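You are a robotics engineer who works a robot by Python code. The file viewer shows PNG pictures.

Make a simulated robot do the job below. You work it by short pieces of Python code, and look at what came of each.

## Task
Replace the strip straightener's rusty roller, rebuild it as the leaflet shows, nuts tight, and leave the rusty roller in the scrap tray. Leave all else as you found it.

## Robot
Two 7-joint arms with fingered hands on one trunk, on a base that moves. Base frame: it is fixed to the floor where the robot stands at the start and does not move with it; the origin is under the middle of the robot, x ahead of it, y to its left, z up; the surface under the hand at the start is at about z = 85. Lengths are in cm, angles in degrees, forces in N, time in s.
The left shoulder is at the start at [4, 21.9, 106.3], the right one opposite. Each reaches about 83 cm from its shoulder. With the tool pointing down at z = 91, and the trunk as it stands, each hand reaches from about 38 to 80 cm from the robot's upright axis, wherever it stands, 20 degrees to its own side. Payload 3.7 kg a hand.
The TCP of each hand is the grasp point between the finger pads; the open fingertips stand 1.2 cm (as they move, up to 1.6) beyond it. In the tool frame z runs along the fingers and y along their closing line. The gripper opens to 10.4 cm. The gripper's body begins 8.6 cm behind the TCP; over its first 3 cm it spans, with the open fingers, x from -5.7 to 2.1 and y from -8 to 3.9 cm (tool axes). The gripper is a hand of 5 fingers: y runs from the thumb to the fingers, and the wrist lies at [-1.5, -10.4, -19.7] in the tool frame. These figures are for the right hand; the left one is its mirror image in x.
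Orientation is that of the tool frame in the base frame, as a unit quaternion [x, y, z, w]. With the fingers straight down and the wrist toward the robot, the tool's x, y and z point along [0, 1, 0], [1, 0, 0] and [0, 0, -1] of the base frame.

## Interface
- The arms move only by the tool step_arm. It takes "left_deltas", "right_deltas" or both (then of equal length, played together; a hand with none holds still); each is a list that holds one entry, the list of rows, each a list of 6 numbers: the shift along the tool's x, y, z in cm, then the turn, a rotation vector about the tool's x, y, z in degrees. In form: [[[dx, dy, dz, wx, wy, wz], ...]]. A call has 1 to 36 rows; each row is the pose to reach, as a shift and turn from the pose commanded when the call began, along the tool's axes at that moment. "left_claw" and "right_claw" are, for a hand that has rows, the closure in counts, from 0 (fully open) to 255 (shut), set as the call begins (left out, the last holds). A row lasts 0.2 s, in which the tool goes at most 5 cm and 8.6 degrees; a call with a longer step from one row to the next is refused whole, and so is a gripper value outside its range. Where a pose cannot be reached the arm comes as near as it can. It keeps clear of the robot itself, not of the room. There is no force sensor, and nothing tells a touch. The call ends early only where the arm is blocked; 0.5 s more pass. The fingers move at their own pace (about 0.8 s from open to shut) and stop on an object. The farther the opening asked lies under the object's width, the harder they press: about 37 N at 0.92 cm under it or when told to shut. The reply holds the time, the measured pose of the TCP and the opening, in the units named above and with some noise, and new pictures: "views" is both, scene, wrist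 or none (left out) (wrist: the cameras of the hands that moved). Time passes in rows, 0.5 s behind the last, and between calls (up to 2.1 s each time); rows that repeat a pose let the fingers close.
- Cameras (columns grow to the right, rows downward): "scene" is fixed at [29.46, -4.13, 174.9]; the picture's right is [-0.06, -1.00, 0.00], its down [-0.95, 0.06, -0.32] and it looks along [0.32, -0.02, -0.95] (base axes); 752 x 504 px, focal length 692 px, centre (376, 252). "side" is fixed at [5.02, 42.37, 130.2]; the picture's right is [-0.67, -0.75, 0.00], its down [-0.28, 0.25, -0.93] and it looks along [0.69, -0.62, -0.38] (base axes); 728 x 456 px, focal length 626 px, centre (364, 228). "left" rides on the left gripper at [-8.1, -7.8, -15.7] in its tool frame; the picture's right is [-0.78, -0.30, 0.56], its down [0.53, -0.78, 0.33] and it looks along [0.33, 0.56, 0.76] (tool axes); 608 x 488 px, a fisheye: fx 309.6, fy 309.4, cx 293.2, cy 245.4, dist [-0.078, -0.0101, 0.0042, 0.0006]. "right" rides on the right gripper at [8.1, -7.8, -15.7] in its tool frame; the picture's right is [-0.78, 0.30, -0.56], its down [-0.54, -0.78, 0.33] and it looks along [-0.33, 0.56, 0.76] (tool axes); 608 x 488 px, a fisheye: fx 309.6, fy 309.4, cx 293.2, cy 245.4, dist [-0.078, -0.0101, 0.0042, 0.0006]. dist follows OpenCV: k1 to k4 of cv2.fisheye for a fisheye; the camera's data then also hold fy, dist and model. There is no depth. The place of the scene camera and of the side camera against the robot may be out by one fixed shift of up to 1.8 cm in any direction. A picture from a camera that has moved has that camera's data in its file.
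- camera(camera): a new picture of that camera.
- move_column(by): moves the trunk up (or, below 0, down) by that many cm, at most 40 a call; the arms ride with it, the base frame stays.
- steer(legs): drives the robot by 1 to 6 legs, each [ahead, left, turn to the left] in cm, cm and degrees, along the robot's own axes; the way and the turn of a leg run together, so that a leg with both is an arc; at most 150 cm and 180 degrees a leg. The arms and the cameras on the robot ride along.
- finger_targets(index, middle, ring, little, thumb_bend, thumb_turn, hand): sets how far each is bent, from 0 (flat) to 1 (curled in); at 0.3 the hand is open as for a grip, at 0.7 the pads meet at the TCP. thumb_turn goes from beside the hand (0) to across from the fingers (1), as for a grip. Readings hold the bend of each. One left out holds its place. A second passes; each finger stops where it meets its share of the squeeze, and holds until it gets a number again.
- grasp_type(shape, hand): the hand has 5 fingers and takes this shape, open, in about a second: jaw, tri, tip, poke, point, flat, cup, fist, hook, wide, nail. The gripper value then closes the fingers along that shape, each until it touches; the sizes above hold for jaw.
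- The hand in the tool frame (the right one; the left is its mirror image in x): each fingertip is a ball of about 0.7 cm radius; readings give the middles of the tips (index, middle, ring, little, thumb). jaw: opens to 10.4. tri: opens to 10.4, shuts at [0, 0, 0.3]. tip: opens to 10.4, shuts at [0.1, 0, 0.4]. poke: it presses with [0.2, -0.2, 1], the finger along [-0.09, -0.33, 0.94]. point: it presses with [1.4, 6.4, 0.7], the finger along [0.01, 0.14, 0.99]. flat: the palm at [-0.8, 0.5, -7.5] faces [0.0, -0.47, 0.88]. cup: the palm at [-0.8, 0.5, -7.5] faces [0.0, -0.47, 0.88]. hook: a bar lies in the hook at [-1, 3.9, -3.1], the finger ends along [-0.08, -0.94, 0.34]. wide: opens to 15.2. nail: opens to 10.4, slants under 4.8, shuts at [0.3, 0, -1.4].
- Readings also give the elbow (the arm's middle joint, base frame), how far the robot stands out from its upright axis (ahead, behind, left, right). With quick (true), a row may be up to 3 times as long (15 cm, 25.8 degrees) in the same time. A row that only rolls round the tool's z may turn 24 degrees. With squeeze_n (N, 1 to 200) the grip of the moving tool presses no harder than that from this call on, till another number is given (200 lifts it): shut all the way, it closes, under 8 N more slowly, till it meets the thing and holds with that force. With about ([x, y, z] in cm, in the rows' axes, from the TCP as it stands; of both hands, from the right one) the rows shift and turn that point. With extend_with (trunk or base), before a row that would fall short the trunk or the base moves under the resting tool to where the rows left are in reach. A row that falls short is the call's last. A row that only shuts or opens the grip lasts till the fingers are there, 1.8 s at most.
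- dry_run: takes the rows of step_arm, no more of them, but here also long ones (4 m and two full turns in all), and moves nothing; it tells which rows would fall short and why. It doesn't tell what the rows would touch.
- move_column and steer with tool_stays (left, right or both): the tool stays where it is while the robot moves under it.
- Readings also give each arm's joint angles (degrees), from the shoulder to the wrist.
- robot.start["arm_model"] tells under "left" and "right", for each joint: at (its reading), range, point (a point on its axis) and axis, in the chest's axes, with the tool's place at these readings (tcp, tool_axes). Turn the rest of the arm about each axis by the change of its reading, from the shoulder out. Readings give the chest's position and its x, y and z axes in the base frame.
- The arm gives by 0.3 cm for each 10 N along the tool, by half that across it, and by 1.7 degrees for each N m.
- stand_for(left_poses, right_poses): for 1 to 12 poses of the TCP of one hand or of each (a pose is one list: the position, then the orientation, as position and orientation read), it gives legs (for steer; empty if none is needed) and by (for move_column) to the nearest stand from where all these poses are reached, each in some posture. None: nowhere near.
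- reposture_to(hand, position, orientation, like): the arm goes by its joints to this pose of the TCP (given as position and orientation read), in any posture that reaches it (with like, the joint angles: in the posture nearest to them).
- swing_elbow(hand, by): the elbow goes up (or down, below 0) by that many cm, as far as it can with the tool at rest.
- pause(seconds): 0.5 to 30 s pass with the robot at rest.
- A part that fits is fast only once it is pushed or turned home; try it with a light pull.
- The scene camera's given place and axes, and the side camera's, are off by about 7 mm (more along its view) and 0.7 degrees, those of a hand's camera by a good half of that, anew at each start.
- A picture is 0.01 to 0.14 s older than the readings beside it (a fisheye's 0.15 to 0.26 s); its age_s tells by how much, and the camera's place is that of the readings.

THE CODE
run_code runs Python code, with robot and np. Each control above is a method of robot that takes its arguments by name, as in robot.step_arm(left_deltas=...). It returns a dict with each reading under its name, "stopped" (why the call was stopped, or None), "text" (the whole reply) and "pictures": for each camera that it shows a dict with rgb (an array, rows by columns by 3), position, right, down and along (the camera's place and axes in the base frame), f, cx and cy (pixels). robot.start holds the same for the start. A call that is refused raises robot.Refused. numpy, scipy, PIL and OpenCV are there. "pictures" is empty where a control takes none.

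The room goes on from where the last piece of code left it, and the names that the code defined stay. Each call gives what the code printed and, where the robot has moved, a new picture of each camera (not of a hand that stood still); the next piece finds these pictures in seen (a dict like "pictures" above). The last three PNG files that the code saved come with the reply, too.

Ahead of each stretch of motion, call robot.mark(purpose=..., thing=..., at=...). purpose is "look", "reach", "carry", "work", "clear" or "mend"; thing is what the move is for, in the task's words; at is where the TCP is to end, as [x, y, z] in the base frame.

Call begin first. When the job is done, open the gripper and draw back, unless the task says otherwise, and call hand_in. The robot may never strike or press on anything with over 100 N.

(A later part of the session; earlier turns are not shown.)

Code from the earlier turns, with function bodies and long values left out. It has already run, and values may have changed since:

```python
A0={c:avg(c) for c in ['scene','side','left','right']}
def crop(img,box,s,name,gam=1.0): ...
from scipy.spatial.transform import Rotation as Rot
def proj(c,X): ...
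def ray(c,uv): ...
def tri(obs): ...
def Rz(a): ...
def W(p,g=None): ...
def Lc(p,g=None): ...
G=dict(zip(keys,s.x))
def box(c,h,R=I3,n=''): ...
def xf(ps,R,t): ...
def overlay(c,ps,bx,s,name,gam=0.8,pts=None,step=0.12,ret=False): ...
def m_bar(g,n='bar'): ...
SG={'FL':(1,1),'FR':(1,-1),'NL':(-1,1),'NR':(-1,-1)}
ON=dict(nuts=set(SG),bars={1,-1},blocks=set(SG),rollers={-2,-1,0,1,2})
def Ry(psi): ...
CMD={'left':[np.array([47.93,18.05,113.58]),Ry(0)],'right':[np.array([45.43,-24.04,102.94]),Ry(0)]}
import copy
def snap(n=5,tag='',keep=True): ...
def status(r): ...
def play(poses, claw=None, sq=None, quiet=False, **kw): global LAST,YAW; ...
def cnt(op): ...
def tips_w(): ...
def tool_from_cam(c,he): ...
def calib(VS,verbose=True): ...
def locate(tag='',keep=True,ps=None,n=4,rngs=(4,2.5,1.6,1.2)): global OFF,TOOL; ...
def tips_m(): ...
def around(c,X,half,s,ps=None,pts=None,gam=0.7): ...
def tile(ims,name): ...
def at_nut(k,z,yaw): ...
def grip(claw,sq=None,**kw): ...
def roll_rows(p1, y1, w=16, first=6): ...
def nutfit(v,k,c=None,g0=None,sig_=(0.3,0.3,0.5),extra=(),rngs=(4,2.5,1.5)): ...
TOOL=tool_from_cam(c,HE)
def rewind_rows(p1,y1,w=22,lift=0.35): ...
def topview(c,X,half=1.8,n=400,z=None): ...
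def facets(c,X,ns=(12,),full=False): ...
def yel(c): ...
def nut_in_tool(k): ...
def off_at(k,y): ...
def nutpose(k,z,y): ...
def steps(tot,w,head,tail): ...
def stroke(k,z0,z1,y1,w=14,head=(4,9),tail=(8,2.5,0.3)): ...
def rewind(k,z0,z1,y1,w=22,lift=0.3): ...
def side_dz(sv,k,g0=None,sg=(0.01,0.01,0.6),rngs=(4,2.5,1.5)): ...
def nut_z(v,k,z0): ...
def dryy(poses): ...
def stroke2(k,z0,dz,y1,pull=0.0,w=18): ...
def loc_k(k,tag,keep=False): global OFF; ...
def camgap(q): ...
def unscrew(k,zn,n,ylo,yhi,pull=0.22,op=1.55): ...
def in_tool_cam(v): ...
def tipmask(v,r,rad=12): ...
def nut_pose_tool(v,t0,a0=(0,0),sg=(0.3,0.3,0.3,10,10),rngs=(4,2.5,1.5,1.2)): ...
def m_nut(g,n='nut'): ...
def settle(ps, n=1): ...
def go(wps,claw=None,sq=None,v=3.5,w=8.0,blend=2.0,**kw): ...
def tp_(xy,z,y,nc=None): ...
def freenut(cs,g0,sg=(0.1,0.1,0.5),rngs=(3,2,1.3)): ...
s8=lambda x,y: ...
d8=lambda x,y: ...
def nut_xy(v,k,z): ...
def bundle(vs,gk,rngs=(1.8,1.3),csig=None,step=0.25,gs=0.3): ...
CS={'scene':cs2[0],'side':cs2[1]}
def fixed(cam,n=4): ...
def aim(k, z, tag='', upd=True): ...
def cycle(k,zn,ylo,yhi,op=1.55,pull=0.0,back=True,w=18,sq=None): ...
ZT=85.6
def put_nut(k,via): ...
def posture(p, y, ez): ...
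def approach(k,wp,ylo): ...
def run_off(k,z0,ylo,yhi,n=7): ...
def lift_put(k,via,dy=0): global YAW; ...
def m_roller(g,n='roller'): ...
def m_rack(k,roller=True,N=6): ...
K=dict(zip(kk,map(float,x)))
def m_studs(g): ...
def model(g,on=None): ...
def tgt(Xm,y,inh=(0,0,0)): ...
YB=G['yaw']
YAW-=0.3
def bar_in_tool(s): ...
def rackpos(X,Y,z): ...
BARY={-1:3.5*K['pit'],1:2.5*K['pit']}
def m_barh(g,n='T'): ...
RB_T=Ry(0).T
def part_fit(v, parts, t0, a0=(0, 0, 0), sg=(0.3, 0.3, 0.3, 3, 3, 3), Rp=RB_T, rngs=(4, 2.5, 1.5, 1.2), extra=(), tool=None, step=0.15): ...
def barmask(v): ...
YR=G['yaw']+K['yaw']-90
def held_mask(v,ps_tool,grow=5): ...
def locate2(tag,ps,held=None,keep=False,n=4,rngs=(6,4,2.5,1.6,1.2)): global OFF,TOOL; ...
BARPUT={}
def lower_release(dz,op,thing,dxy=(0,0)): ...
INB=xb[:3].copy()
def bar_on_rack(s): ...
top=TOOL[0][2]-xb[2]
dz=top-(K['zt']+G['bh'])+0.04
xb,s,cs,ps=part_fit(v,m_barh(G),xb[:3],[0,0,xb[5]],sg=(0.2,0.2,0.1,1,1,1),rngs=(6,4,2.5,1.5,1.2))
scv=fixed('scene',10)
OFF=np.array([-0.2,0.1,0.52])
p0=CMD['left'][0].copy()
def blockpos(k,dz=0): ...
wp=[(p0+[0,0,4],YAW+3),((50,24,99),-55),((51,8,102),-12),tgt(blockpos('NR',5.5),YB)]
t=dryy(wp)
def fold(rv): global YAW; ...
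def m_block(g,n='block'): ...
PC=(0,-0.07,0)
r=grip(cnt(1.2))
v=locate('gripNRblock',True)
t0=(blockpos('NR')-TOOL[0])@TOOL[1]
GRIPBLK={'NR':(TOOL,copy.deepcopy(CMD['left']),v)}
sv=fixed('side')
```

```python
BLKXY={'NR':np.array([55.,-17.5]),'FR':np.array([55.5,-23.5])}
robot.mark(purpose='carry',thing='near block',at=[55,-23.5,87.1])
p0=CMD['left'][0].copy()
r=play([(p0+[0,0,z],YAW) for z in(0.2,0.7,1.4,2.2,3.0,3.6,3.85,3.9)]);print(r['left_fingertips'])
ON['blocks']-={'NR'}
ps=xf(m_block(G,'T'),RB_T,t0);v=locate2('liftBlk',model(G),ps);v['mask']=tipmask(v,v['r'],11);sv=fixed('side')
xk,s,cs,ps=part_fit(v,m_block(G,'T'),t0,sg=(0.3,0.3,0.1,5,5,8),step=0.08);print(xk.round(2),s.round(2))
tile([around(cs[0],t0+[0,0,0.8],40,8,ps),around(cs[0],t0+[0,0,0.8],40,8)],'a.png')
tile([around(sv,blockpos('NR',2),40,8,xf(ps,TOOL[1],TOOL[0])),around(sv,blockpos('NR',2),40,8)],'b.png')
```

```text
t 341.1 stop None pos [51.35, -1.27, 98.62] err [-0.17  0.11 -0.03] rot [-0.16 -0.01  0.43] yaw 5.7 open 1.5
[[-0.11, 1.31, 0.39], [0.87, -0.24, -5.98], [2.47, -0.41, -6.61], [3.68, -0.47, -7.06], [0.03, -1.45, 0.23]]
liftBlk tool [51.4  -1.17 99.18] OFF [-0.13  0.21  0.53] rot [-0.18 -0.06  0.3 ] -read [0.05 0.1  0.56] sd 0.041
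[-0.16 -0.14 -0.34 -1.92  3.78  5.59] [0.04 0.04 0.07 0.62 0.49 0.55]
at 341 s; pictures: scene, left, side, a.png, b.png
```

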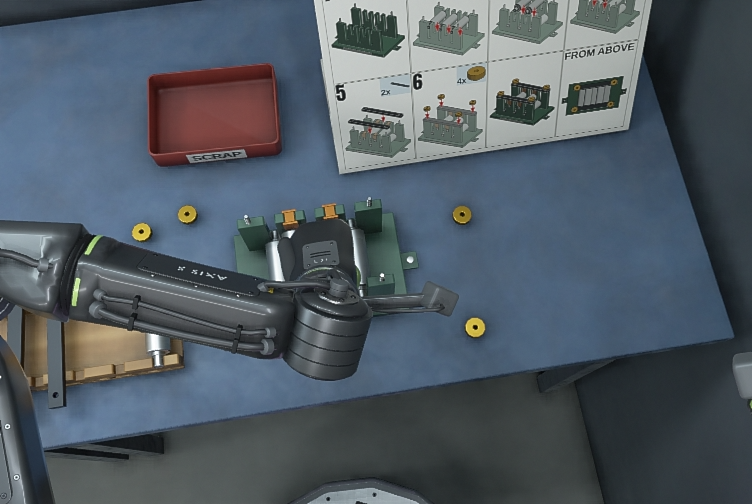

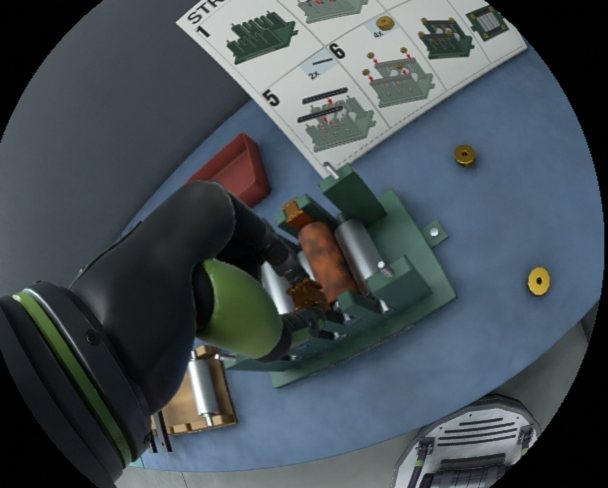

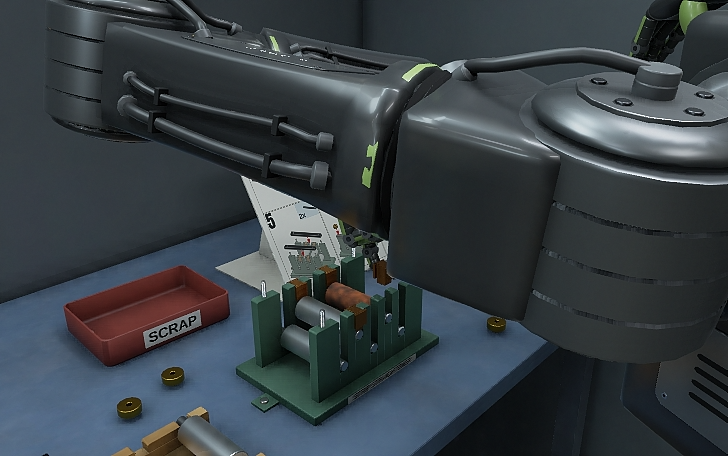

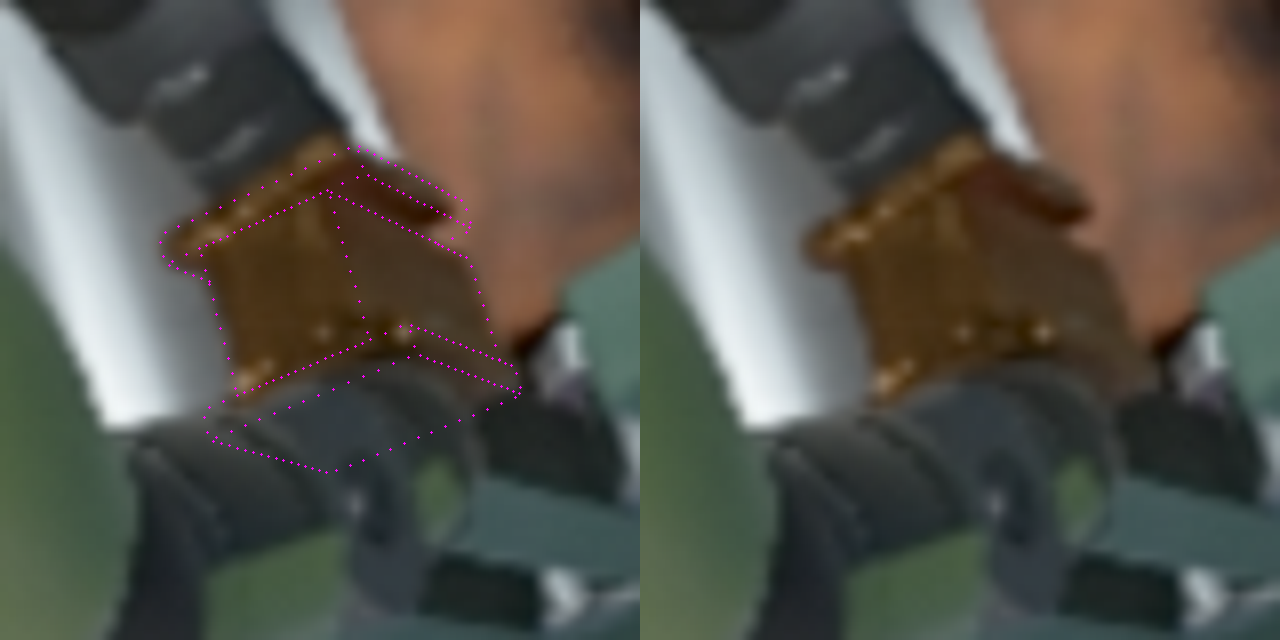

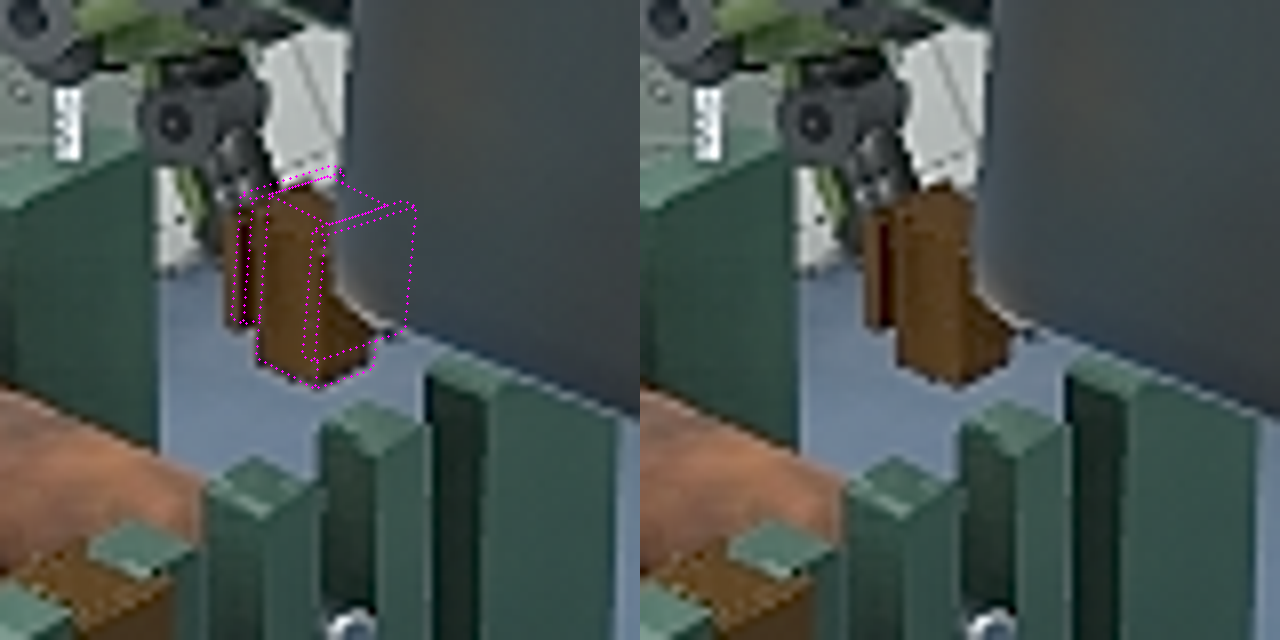

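```python
xk,s,cs,ps=part_fit(v,m_block(G,'T'),xk[:3],xk[3:],sg=(0.3,0.3,0.2,5,5,8),extra=[sv],tool=TOOL,step=0.08,rngs=(2.5,1.6,1.2));print(xk.round(2))
BLKXY={'NR':np.array([55.5,-24.]),'FR':np.array([55.3,-17.5])};BLKPUT={}
def put_block(k,xk,via):
    global OFF
    OFF=np.array([-0.2,0.3,0.62]);ztop=ZT+G['kc']
    wp=via+[tgt(np.r_[BLKXY[k],ztop+5],YB,xk[:3]),tgt(np.r_[BLKXY[k],ztop+0.9],YB,xk[:3])]
    t=dryy(wp);assert 'every' in t,t
    r=go(wp,v=3.5,blend=2.0);print(r['left_elbow'],r['left_fingertips'])
    v=snap(3,'',False);v['mask']=tipmask(v,v['r'],11)
    x,s,cs,ps=part_fit(v,m_block(G,'T'),xk[:3],xk[3:],sg=(0.2,0.2,0.03,3,3,4),step=0.08,rngs=(2.5,1.6,1.2));print('in hand',x.round(2))
    im=around(cs[0],x[:3]+[0,0,0.8],40,7,ps)
    dz=r['left_position'][2]-(85.06+G['kc']+x[2]);print('dz',dz)
    tile([im],'a.png')
    assert 0.5<dz<1.4 and abs(x[3])<8 and abs(x[4])<8
    r=lower_release(dz+0.03,3.2,'block')
    v=snap(3,'',False);v['mask']=tipmask(v,v['r'],11)
    x,s,cs,ps=part_fit(v,m_block(G,'T'),x[:3],[0,0,x[5]],sg=(0.2,0.2,0.05,0.5,0.5,5),step=0.08);print('standing',x.round(2))
    BLKPUT[k]=dict(cmd=copy.deepcopy(CMD['left']),yaw=YAW,inh=x.copy(),read=r['left_position'])
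    tile([im,around(cs[0],x[:3]+[0,0,0.8],40,7,ps)],'a.png')
put_block('NR',xk,[((52,-4,101),YB),((54.5,-18,100.5),YB)])
```

```text
[-0.13 -0.07 -0.29 -1.7   3.95  3.17]
t 344.2 stop None pos [55.83, -24.09, 88.14] err [0.07 0.08 0.01] rot [ 0.01 -0.16  0.43] yaw 5.7 open 1.49
[42.71, 5.38, 112.92] [[0.04, 1.28, 0.41], [0.87, -0.24, -5.98], [2.47, -0.41, -6.61], [3.68, -0.47, -7.06], [0.03, -1.45, 0.23]]
in hand [-0.13 -0.06 -0.29 -2.04  3.56  4.29]
dz 0.8266702483481794
t 345.5 stop None pos [55.68, -23.96, 87.26] err [-0.08  0.21 -0.01] rot [ 0.01 -0.16  0.43] yaw 5.7 open 1.37
t 346.8 stop None pos [55.68, -23.98, 87.25] err [-0.08  0.19 -0.02] rot [ 0.01 -0.16  0.43] yaw 5.7 open 3.24
   tips [[0.03, 2.36, 0.35], [0.93, -0.39, -4.88], [0.07, -2.36, 0.28]]
standing [-0.06 -0.08 -0.28 -0.46  0.1   1.75]
at 347 s; pictures: scene, left, side, a.png
```

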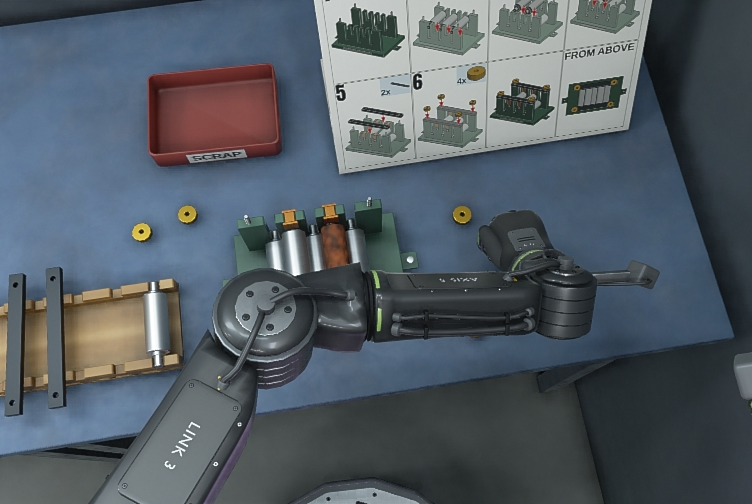

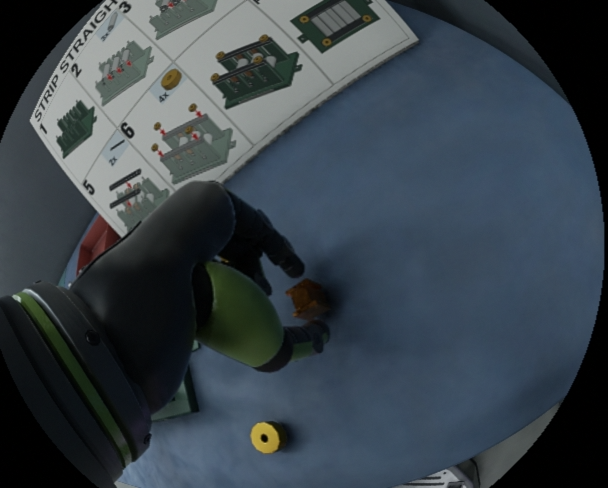

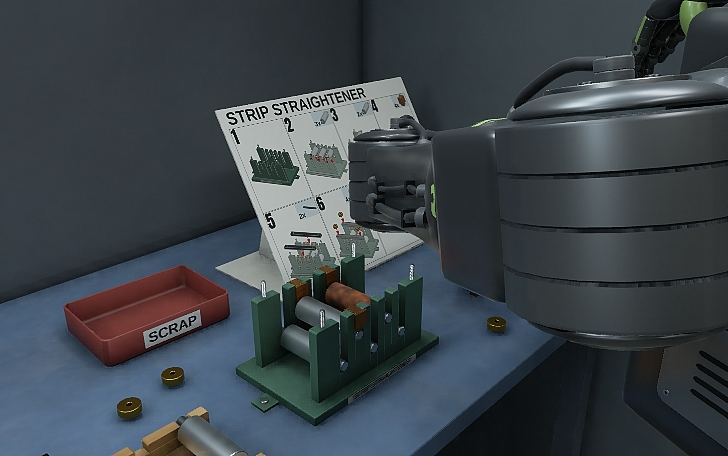

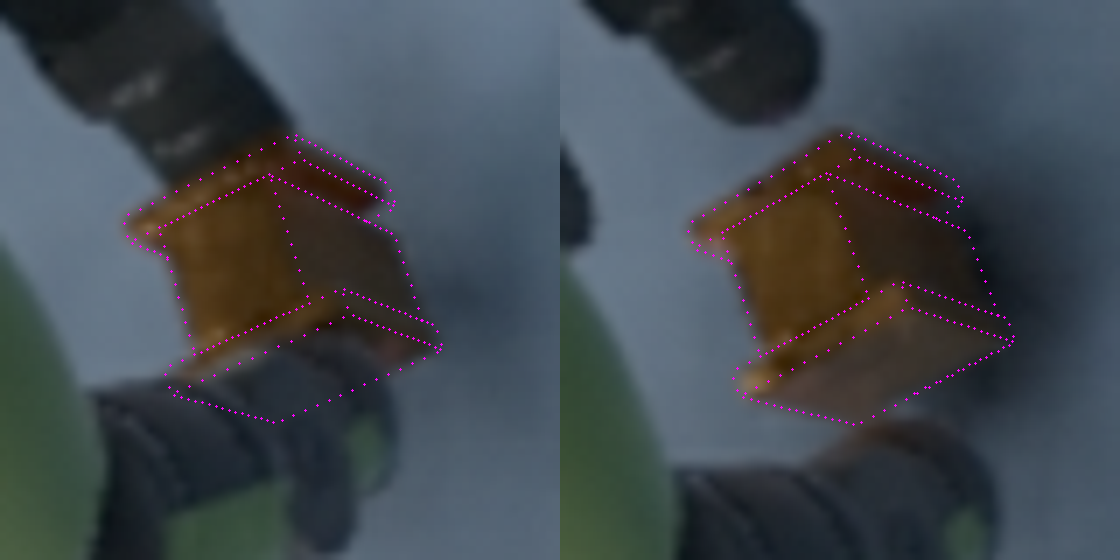

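```python
vstand=snap(8,'',False)
OFF=np.array([-0.3,0.25,0.55]);p0=CMD['left'][0].copy()
robot.mark(purpose='reach',thing='far block',at=[float(a) for a in blockpos('FR',-0.35)-OFF])
wp=[(p0+[0,0,4.5],YB),((57,-19,99.5),YB),((60.5,-4,101),YB),tgt(blockpos('FR',2.2),YB,PC)]
t=dryy(wp);assert 'every' in t,t
r=go(wp,v=4,blend=2.0);print(r['left_elbow'])
v=locate('hoverFRblock',True,rngs=(6,4,2.5,1.6,1.2))
r=go([tgt(blockpos('FR',-0.35),YB,PC)],v=1.3)
r=grip(cnt(1.2))
v=locate('gripFRblock',True);t0=(blockpos('FR')-TOOL[0])@TOOL[1];print(t0)
GRIPBLK['FR']=(TOOL,copy.deepcopy(CMD['left']),v)
sv=fixed('side')
tile([around(v['fit'],blockpos('FR'),50,6,None,tips_m()),around(sv,blockpos('FR'),50,6,None,tips_m())],'a.png')
```

```text
t 349.7 stop None pos [61.03, -0.24, 97.26] err [-0.19  0.27 -0.04] rot [0.   0.   0.27] yaw 5.7 open 3.24
[45.59, 29.27, 117.5]
hoverFRblock tool [60.92 -0.23 97.86] OFF [-0.29  0.28  0.56] rot [-0.43  0.    0.21] -read [-0.11  0.01  0.6 ] sd 0.025
t 351.1 stop None pos [61.17, -0.23, 94.64] err [-0.04  0.31 -0.09] rot [0.   0.   0.43] yaw 5.7 open 3.24
t 352.4 stop None pos [61.12, -0.23, 94.64] err [-0.09  0.31 -0.09] rot [0.   0.   0.43] yaw 5.7 open 1.47
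   tips [[-0.14, 1.2, 0.27], [0.79, -0.39, -5.42], [0.03, -1.47, 0.28]]
gripFRblock tool [60.94 -0.34 95.34] OFF [-0.27  0.2   0.61] rot [-0.35  0.02  0.25] -read [-0.18 -0.11  0.7 ] sd 0.022
[ 0.07614623 -0.08769671 -0.30850664]
at 352 s; pictures: scene, left, side, a.png
```

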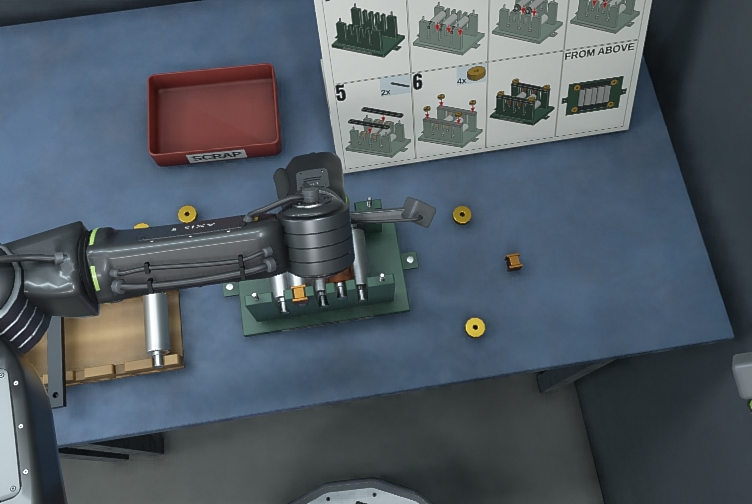

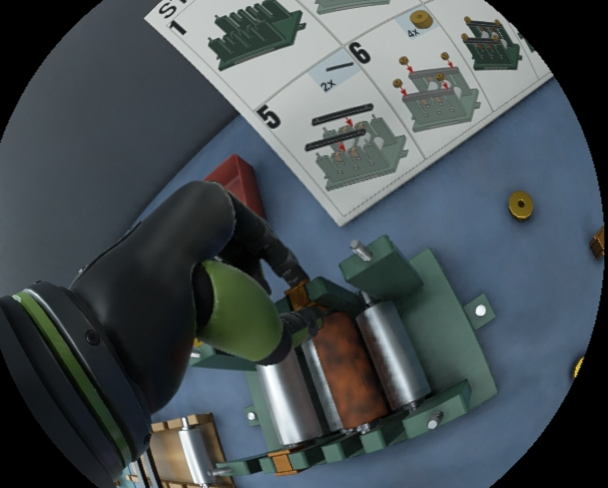

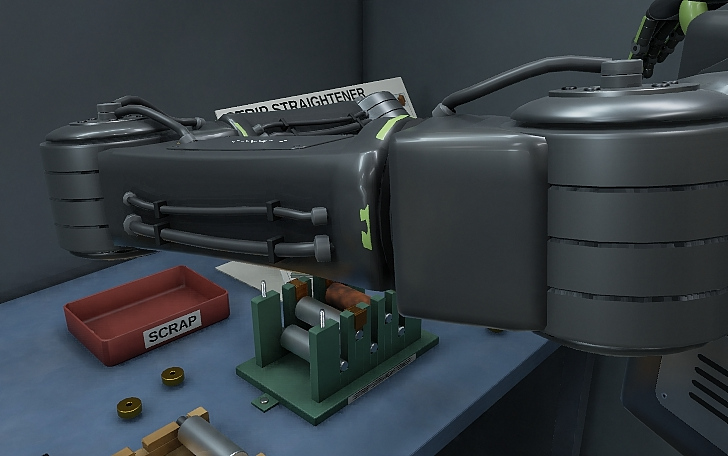

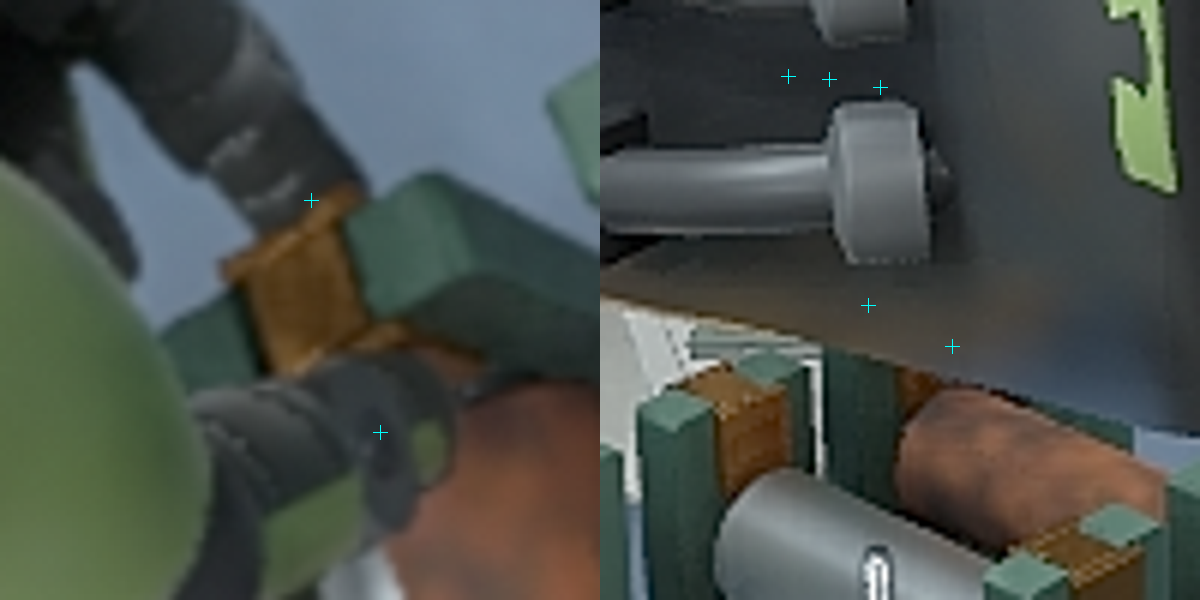

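```python
robot.mark(purpose='carry',thing='far block',at=[55.5,-17.8,87.2])
p0=CMD['left'][0].copy()
r=play([(p0+[0,0,z],YAW) for z in(0.2,0.7,1.4,2.2,3.0,3.6,3.85,3.9)]);print(r['left_fingertips'])
ON['blocks']-={'FR'}
v=snap(4,'',False);v['mask']=tipmask(v,v['r'],11)
xk,s,cs,ps=part_fit(v,m_block(G,'T'),t0,sg=(0.3,0.3,0.05,4,4,6),step=0.08);print(xk.round(2),s.round(2))
tile([around(cs[0],t0+[0,0,0.8],40,7,ps)],'b.png')
put_block('FR',xk,[((60.5,-3,101),YB),((56,-16,100.5),YB)])
```

```text
t 354.4 stop None pos [61.18, -0.41, 98.65] err [-0.03  0.13  0.02] rot [0.   0.   0.43] yaw 5.7 open 1.56
[[-0.14, 1.2, 0.27], [0.79, -0.29, -5.88], [2.46, -0.5, -6.55], [3.71, -0.56, -7.11], [-0.14, -1.52, 0.23]]
[-0.06 -0.12 -0.29 -1.59  4.22  1.96] [0.03 0.03 0.05 0.59 0.42 0.43]
t 357.0 stop None pos [55.53, -17.58, 88.21] err [-0.09  0.15  0.08] rot [ 0.01 -0.16  0.43] yaw 5.7 open 1.57
[45.21, 12.14, 112.35] [[-0.14, 1.2, 0.27], [0.79, -0.29, -5.88], [2.46, -0.5, -6.55], [3.71, -0.56, -7.11], [-0.05, -1.47, 0.24]]
in hand [-0.03 -0.09 -0.28 -1.63  3.68  0.97]
dz 0.8944426958597944
t 358.0 stop None pos [55.46, -17.55, 87.23] err [-0.16  0.18  0.02] rot [ 0.01 -0.16  0.43] yaw 5.7 open 1.57
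t 359.3 stop None pos [55.46, -17.55, 87.24] err [-0.16  0.18  0.03] rot [ 0.01 -0.16  0.43] yaw 5.7 open 3.5
   tips [[0.03, 2.28, 0.44], [0.88, -0.4, -4.74], [-0.03, -2.38, 0.32]]
standing [ 0.01 -0.12 -0.27  0.36  0.11  1.76]
at 359 s; pictures: scene, left, side, b.png, a.png
```

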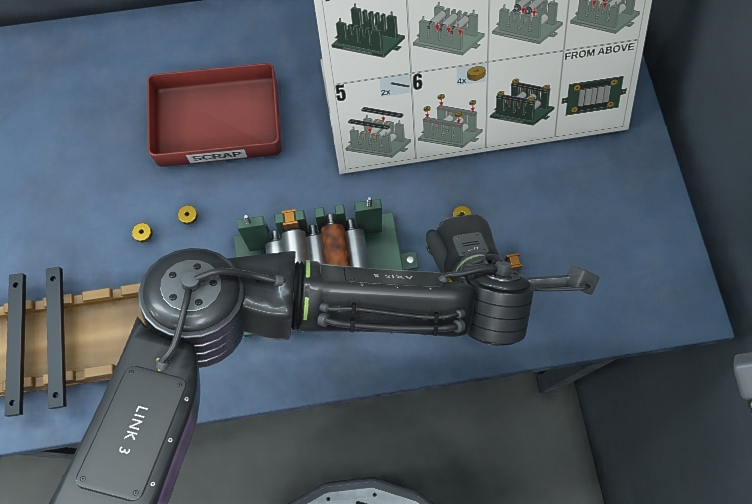

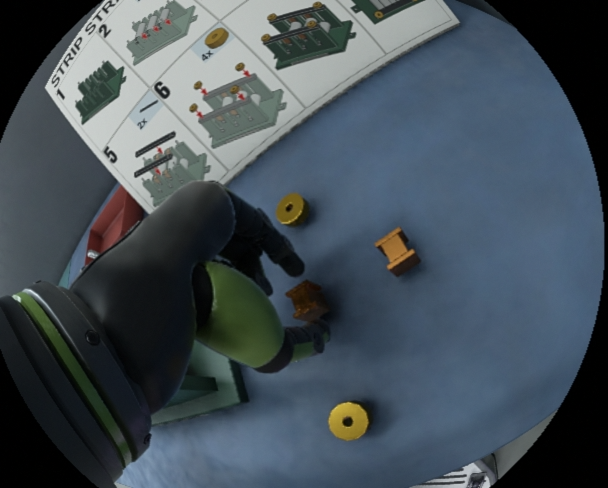

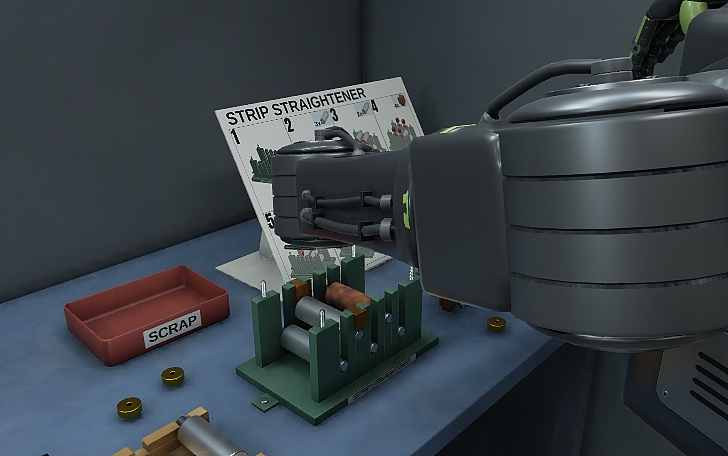

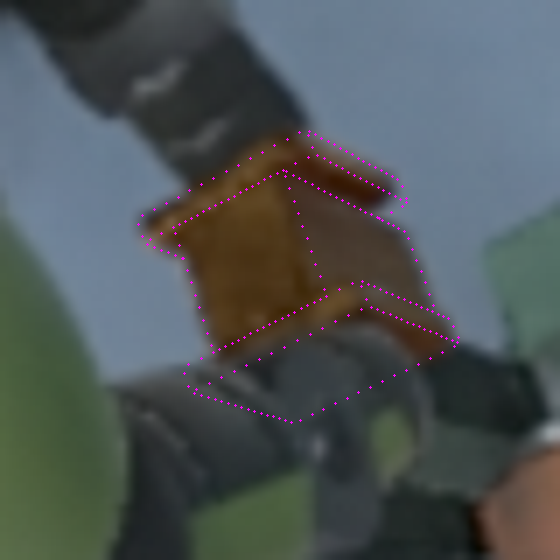

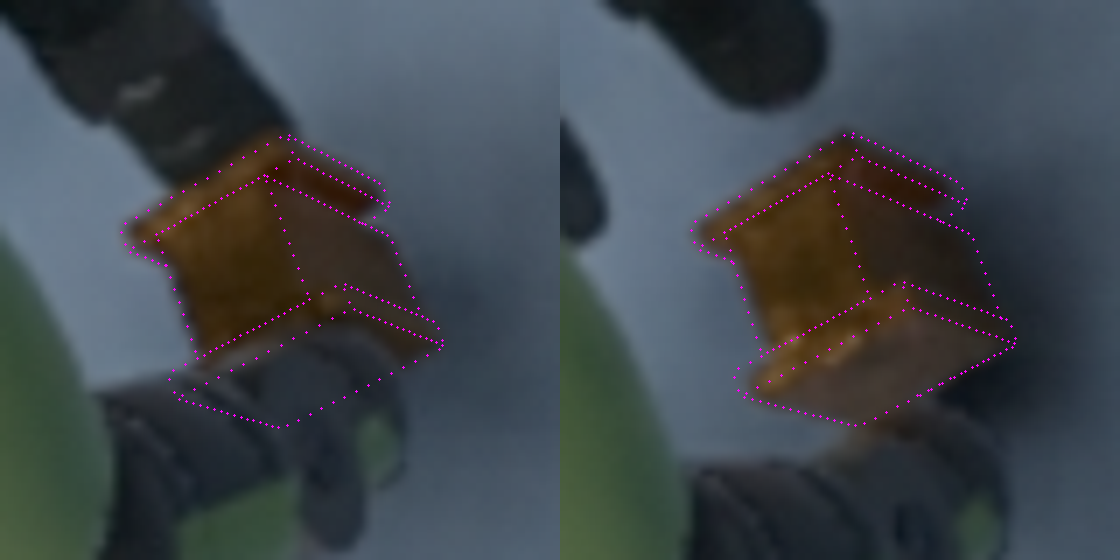

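```python
vstand2=snap(8,'',False)
def on_plane(c,uv,tool,xv):
    o=(c['position']-tool[0])@tool[1];d=ray(c,uv)@tool[1];return (o+d*(xv-o[0])/d[0]).round(2)
T1=(np.array([51.65,-6.09,102.09]),Ry(-130));T2=(np.array([51.04,1.34,99.33]),Ry(5.9))
for n,uv,xv in [('ring DIP',(655,100),2.0),('ring PIP',(828,110),2.0),('thumb IP',(405,300),-0.7),('thumb tip',(460,412),0),('thumb nail',(410,430),0),('idx DIP',(938,360),-1.4),('idx PIP',(978,200),-1.4)]:
    print(n,on_plane(CS['side'],(330+uv[0]/8,180+uv[1]/8),T1,xv))
u=proj(CS['side'],W((-G['dx'],2,97.5)))[0];o=(int(u[0]-80),int(u[1]-80))
for n,uv,xv in [('little PIP',(320,190),4.4),('little DIP',(425,158),4.4),('ring PIP?',(345,215),3.1),('ring DIP?',(468,175),3.1)]:
    print(n,on_plane(CS['side'],(o[0]+uv[0]/6,o[1]+uv[1]/6),T2,xv))
crop(A0['scene']['rgb'],(135,50,295,180),6,'a.png',0.8)
sv=fixed('side',6);crop(sv['rgb'],(55,255,245,380),6,'b.png',0.7)
```

```text
ring DIP [ 2.   -0.13 -3.81]
ring PIP [ 2.    2.4  -3.62]
thumb IP [-0.7  -3.9  -1.78]
thumb tip [ 0.   -3.06  0.24]
thumb nail [ 0.   -3.78  0.51]
idx DIP [-1.4   3.63 -1.04]
idx PIP [-1.4   4.08 -3.44]
little PIP [ 4.4   1.38 -4.31]
little DIP [ 4.4  -1.16 -5.63]
ring PIP? [ 3.1  2.1 -3.2]
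ring DIP? [ 3.1  -0.91 -4.84]
at 359 s; pictures: a.png, b.png
```

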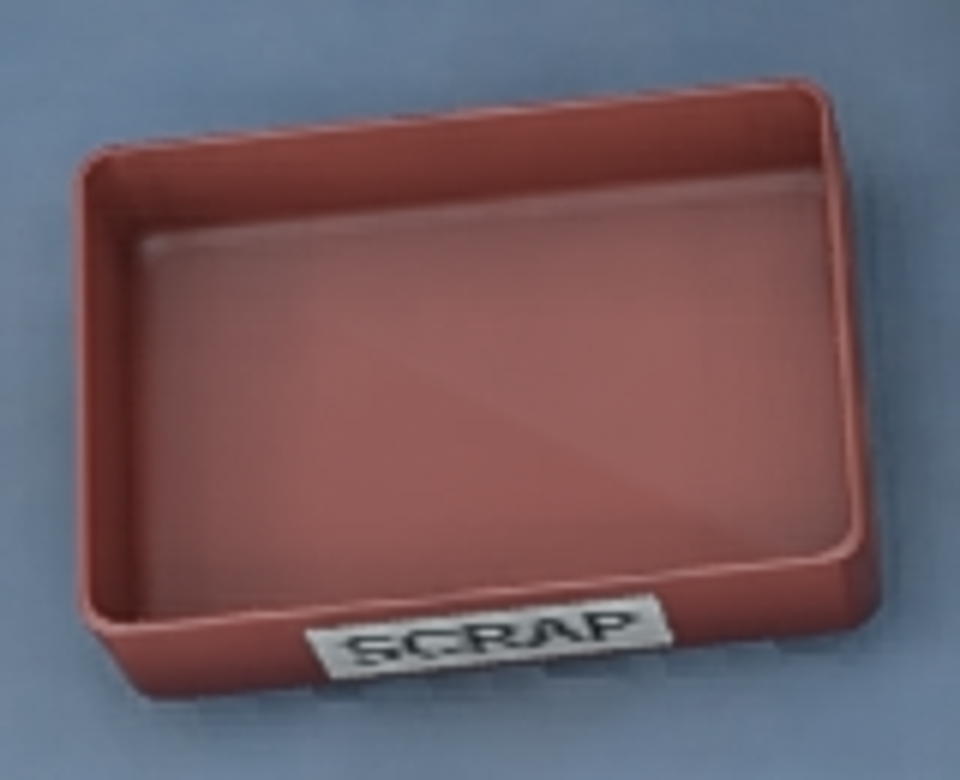

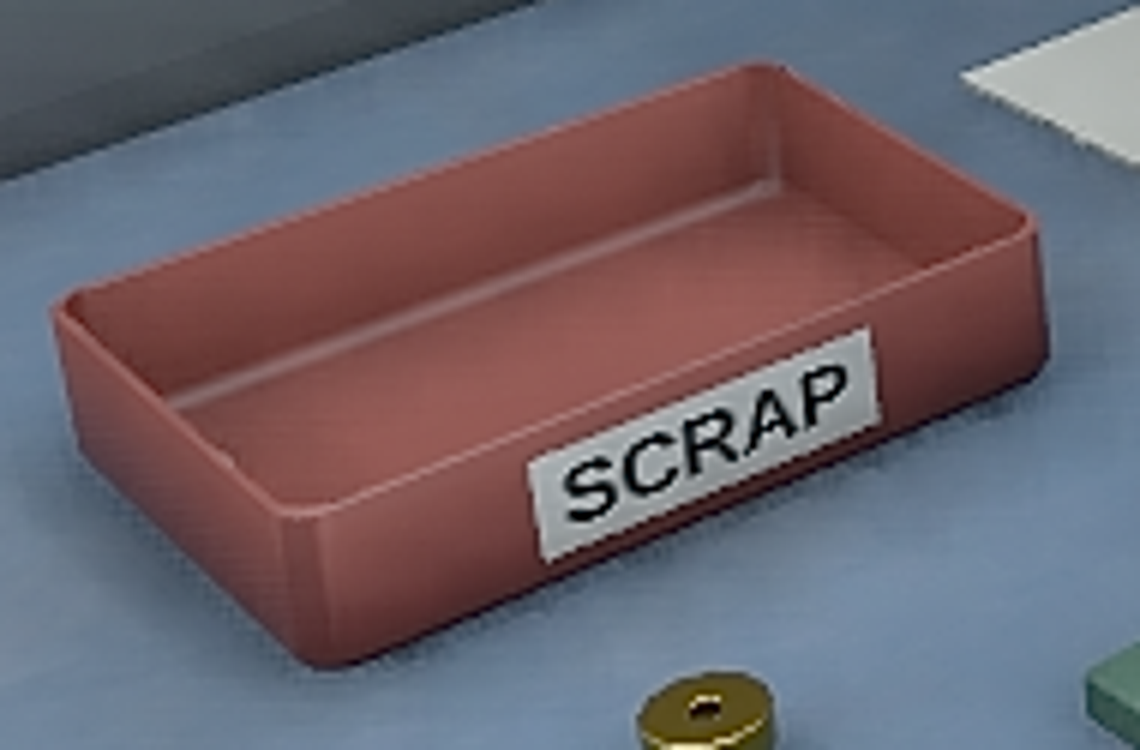

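```python
TR=[]
for a,b in [((95,622),(297,513)),((855,552),(1035,220)),((818,88),(765,62)),((88,160),(55,305))]:
    X,e=tri([(CS['scene'],(135+a[0]/6,50+a[1]/6)),(CS['side'],(55+b[0]/6,255+b[1]/6))]);TR.append(X);print(X.round(2),Lc(X).round(2),e)
TC=np.mean(TR,0);print(TC)
for y in(5.7,-30,-60,-84):
    print(y,dryy([((56,-17,100),0),((56,-1,101),-84),((56,-1,92),-84),((56,-1,101),-84),((TC[0],TC[1],97),y),((TC[0],TC[1],87),y)]))
```

```text
[72.88 23.74 89.68] [19.19 20.22 89.68] [array([0.3, 0.2]), array([-0.3, -0.1])]
[73.67  6.76 89.8 ] [18.27  3.25 89.8 ] [array([-0.3, -0.3]), array([0.4, 0.2])]
[85.82  7.41 89.69] [30.43  2.69 89.69] [array([0.4, 0.3]), array([-0.4, -0.2])]
[84.95 24.49 89.59] [31.26 19.77 89.59] [array([0.3, 0.2]), array([-0.3, -0.1])]
[79.33047269 15.59833232 89.68908737]
5.7 every row is in reach
-30 every row is in reach
-60 left hand would fall short: row 6 (row 6: joint 4 at its end (1 is at the shoulder); short by 1.0 cm and 0.0 degrees; the last pose is in reach with the trunk moved by -5.0 cm; with extend_with the robot looks for a place from which the rows are in reach)
-84 left hand would fall short: row 5, 6 (row 5: the arm is stretched; short by 4.1 cm and 0.0 degrees; no clear posture reaches the last pose from here; it does with the base 7.1 cm ahead and 7.1 to the left; it does with the tool turned by [3.0, -30.0, 0.0] degrees about the base axes; with extend_with the robot looks for a place from which the rows are in reach)
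at 359 s; pictures: scene, side
```

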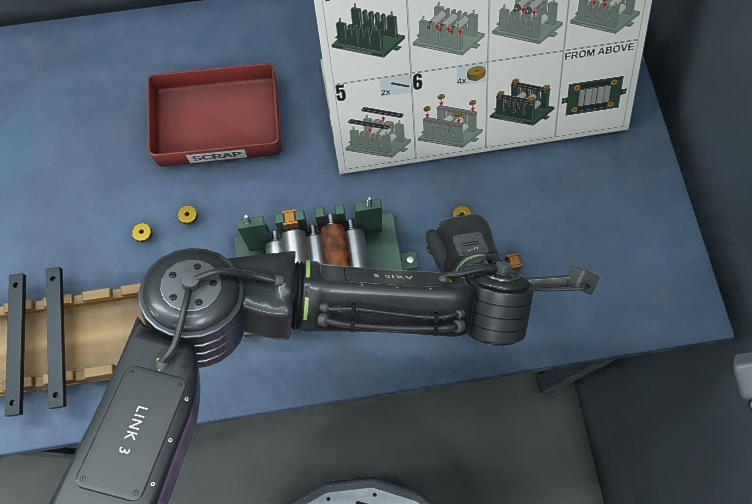

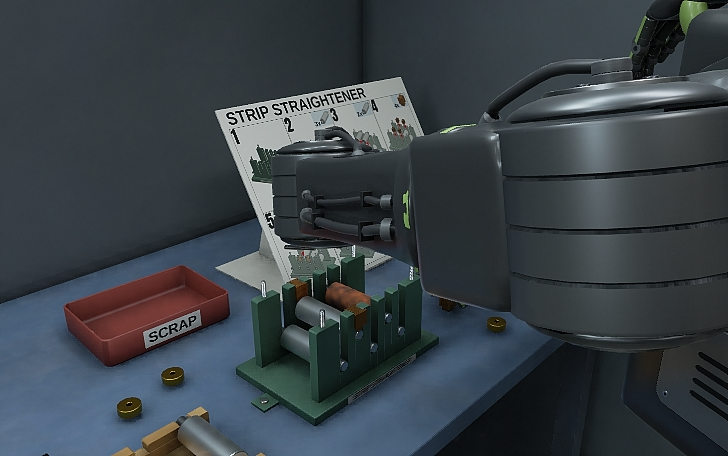

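```python
YL=G['yaw']-90;RC=(0,-0.04,0)
def rollpos(dz=0): return W((0,-G['pit'],G['zu']+dz))
OFF=np.array([-0.15,0.2,0.56]);p0=CMD['left'][0].copy()
robot.mark(purpose='reach',thing='rusty roller',at=[float(a) for a in rollpos(0.13)-OFF])
wp=[(p0+[0,0,4.5],YB-2),((55.5,-14,100),-35),tgt(rollpos(9.0),YL,RC)]
t=dryy(wp);assert 'every' in t,t
r=go(wp,v=4,w=8.3,blend=2.0);print(r['left_elbow'])
LAST=r=robot.grasp_type(shape='tri',hand='left')
r=go([tgt(rollpos(3.6),YL,RC)],cnt(3.2),v=1.3);print(r['left_fingertips'],r['left_elbow'])
v=locate('hoverRust',True,rngs=(6,4,2.5,1.6,1.2))
overlay(v['fit'],model(G),(230,200,490,440),4.5,'a.png',pts=tips_m())
sv=fixed('side');tile([around(sv,rollpos(2),60,7,None,tips_m())],'b.png')
```

```text
t 362.5 stop None pos [56.14, -0.73, 101.1] err [-0.07  0.26  0.14] rot [ 0.01 -0.23  0.12] yaw -84.3 open 3.5
[42.4, 35.87, 118.49]
t 365.5 stop None pos [56.19, -0.82, 95.64] err [-0.02  0.17  0.08] rot [ 0.01 -0.23  0.23] yaw -84.3 open 2.96
[[-0.96, 2.25, 0.47], [0.89, 2.37, 0.39], [2.55, -0.65, -5.6], [3.65, -0.79, -6.21], [-0.02, -2.36, 0.29]] [42.14, 35.74, 116.11]
hoverRust tool [56.09 -0.69 96.19] OFF [-0.12  0.3   0.62] rot [-0.08 -0.23  0.14] -read [-0.1   0.13  0.55] sd 0.022
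at 366 s; pictures: scene, left, side, a.png, b.png
```

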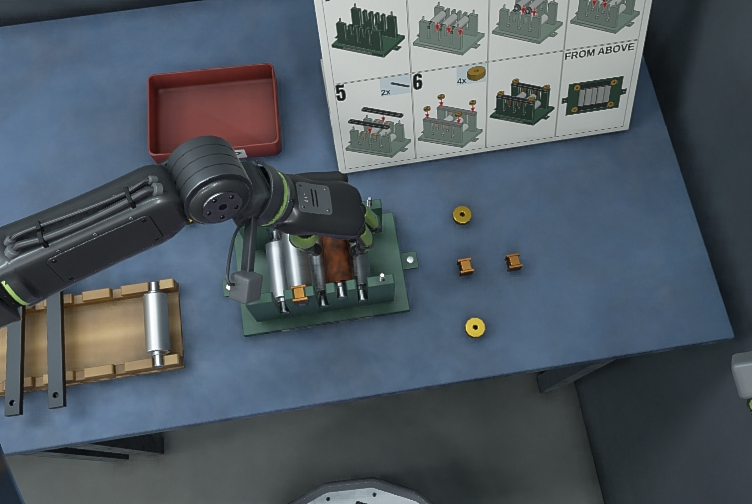

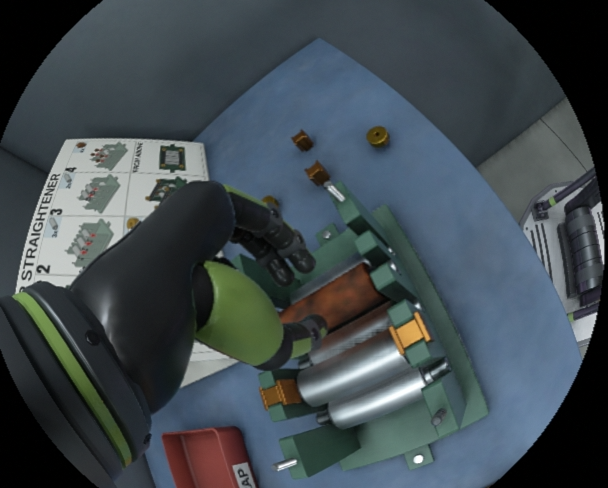

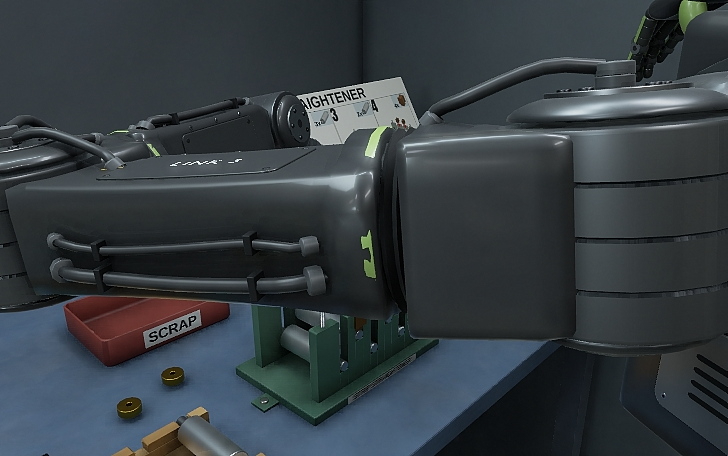

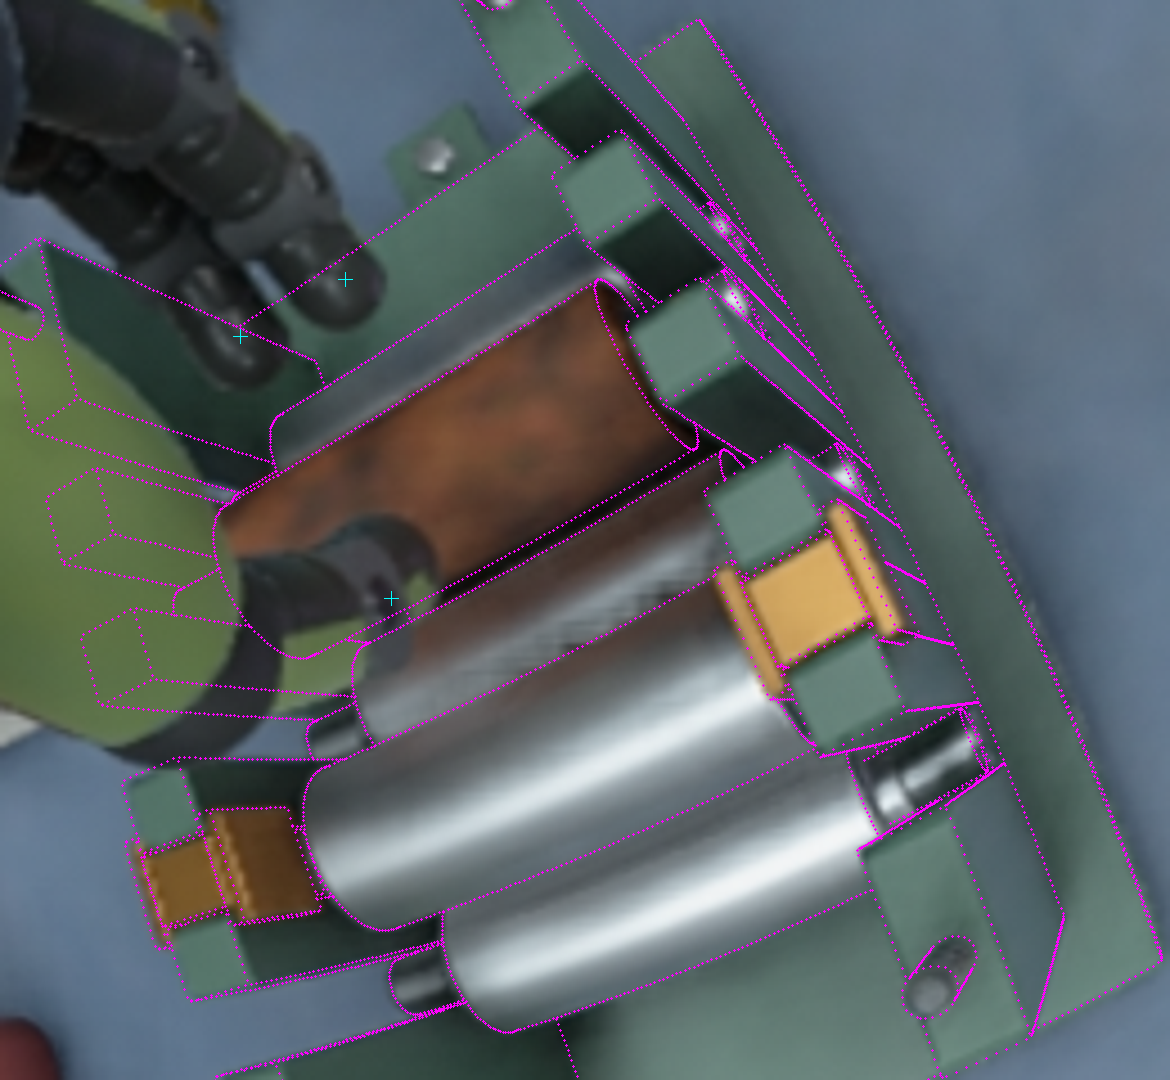

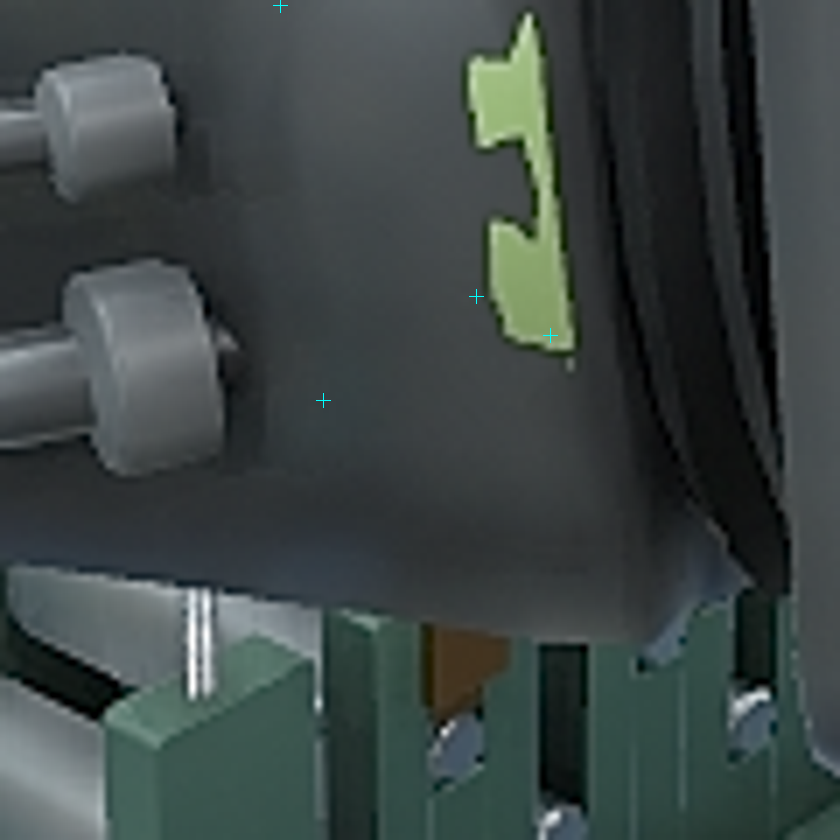

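```python
r=go([tgt(rollpos(0.13),YL,RC)],v=1.2);print(r['left_fingertips'])
r=grip(cnt(2.25))
v=locate('gripRust',True);t0=(rollpos()-TOOL[0])@TOOL[1];print(t0)
GRIPROLL=(TOOL,copy.deepcopy(CMD['left']),v,OFF.copy())
overlay(v['fit'],model(G),(230,200,490,440),4.5,'a.png',pts=tips_m())
```

```text
t 367.2 stop None pos [56.17, -0.91, 92.17] err [-0.01  0.18  0.14] rot [ 0.01 -0.23  0.23] yaw -84.3 open 3.05
[[-0.96, 2.25, 0.47], [0.89, 2.37, 0.39], [2.55, -0.65, -5.6], [3.65, -0.79, -6.21], [-0.02, -2.36, 0.29]]
t 368.3 stop None pos [56.14, -0.85, 91.99] err [-0.04  0.24 -0.04] rot [ 0.01 -0.23  0.23] yaw -84.3 open 2.54
   tips [[-0.98, 1.88, 0.35], [0.87, 2.03, 0.34], [0.02, -1.97, 0.31]]
gripRust tool [56.08 -0.74 92.62] OFF [-0.1   0.35  0.58] rot [-0.15 -0.2   0.16] -read [-0.06  0.11  0.63] sd 0.016
[-0.02306045  0.00611507  0.09246172]
at 368 s; pictures: scene, left, side, a.png
```

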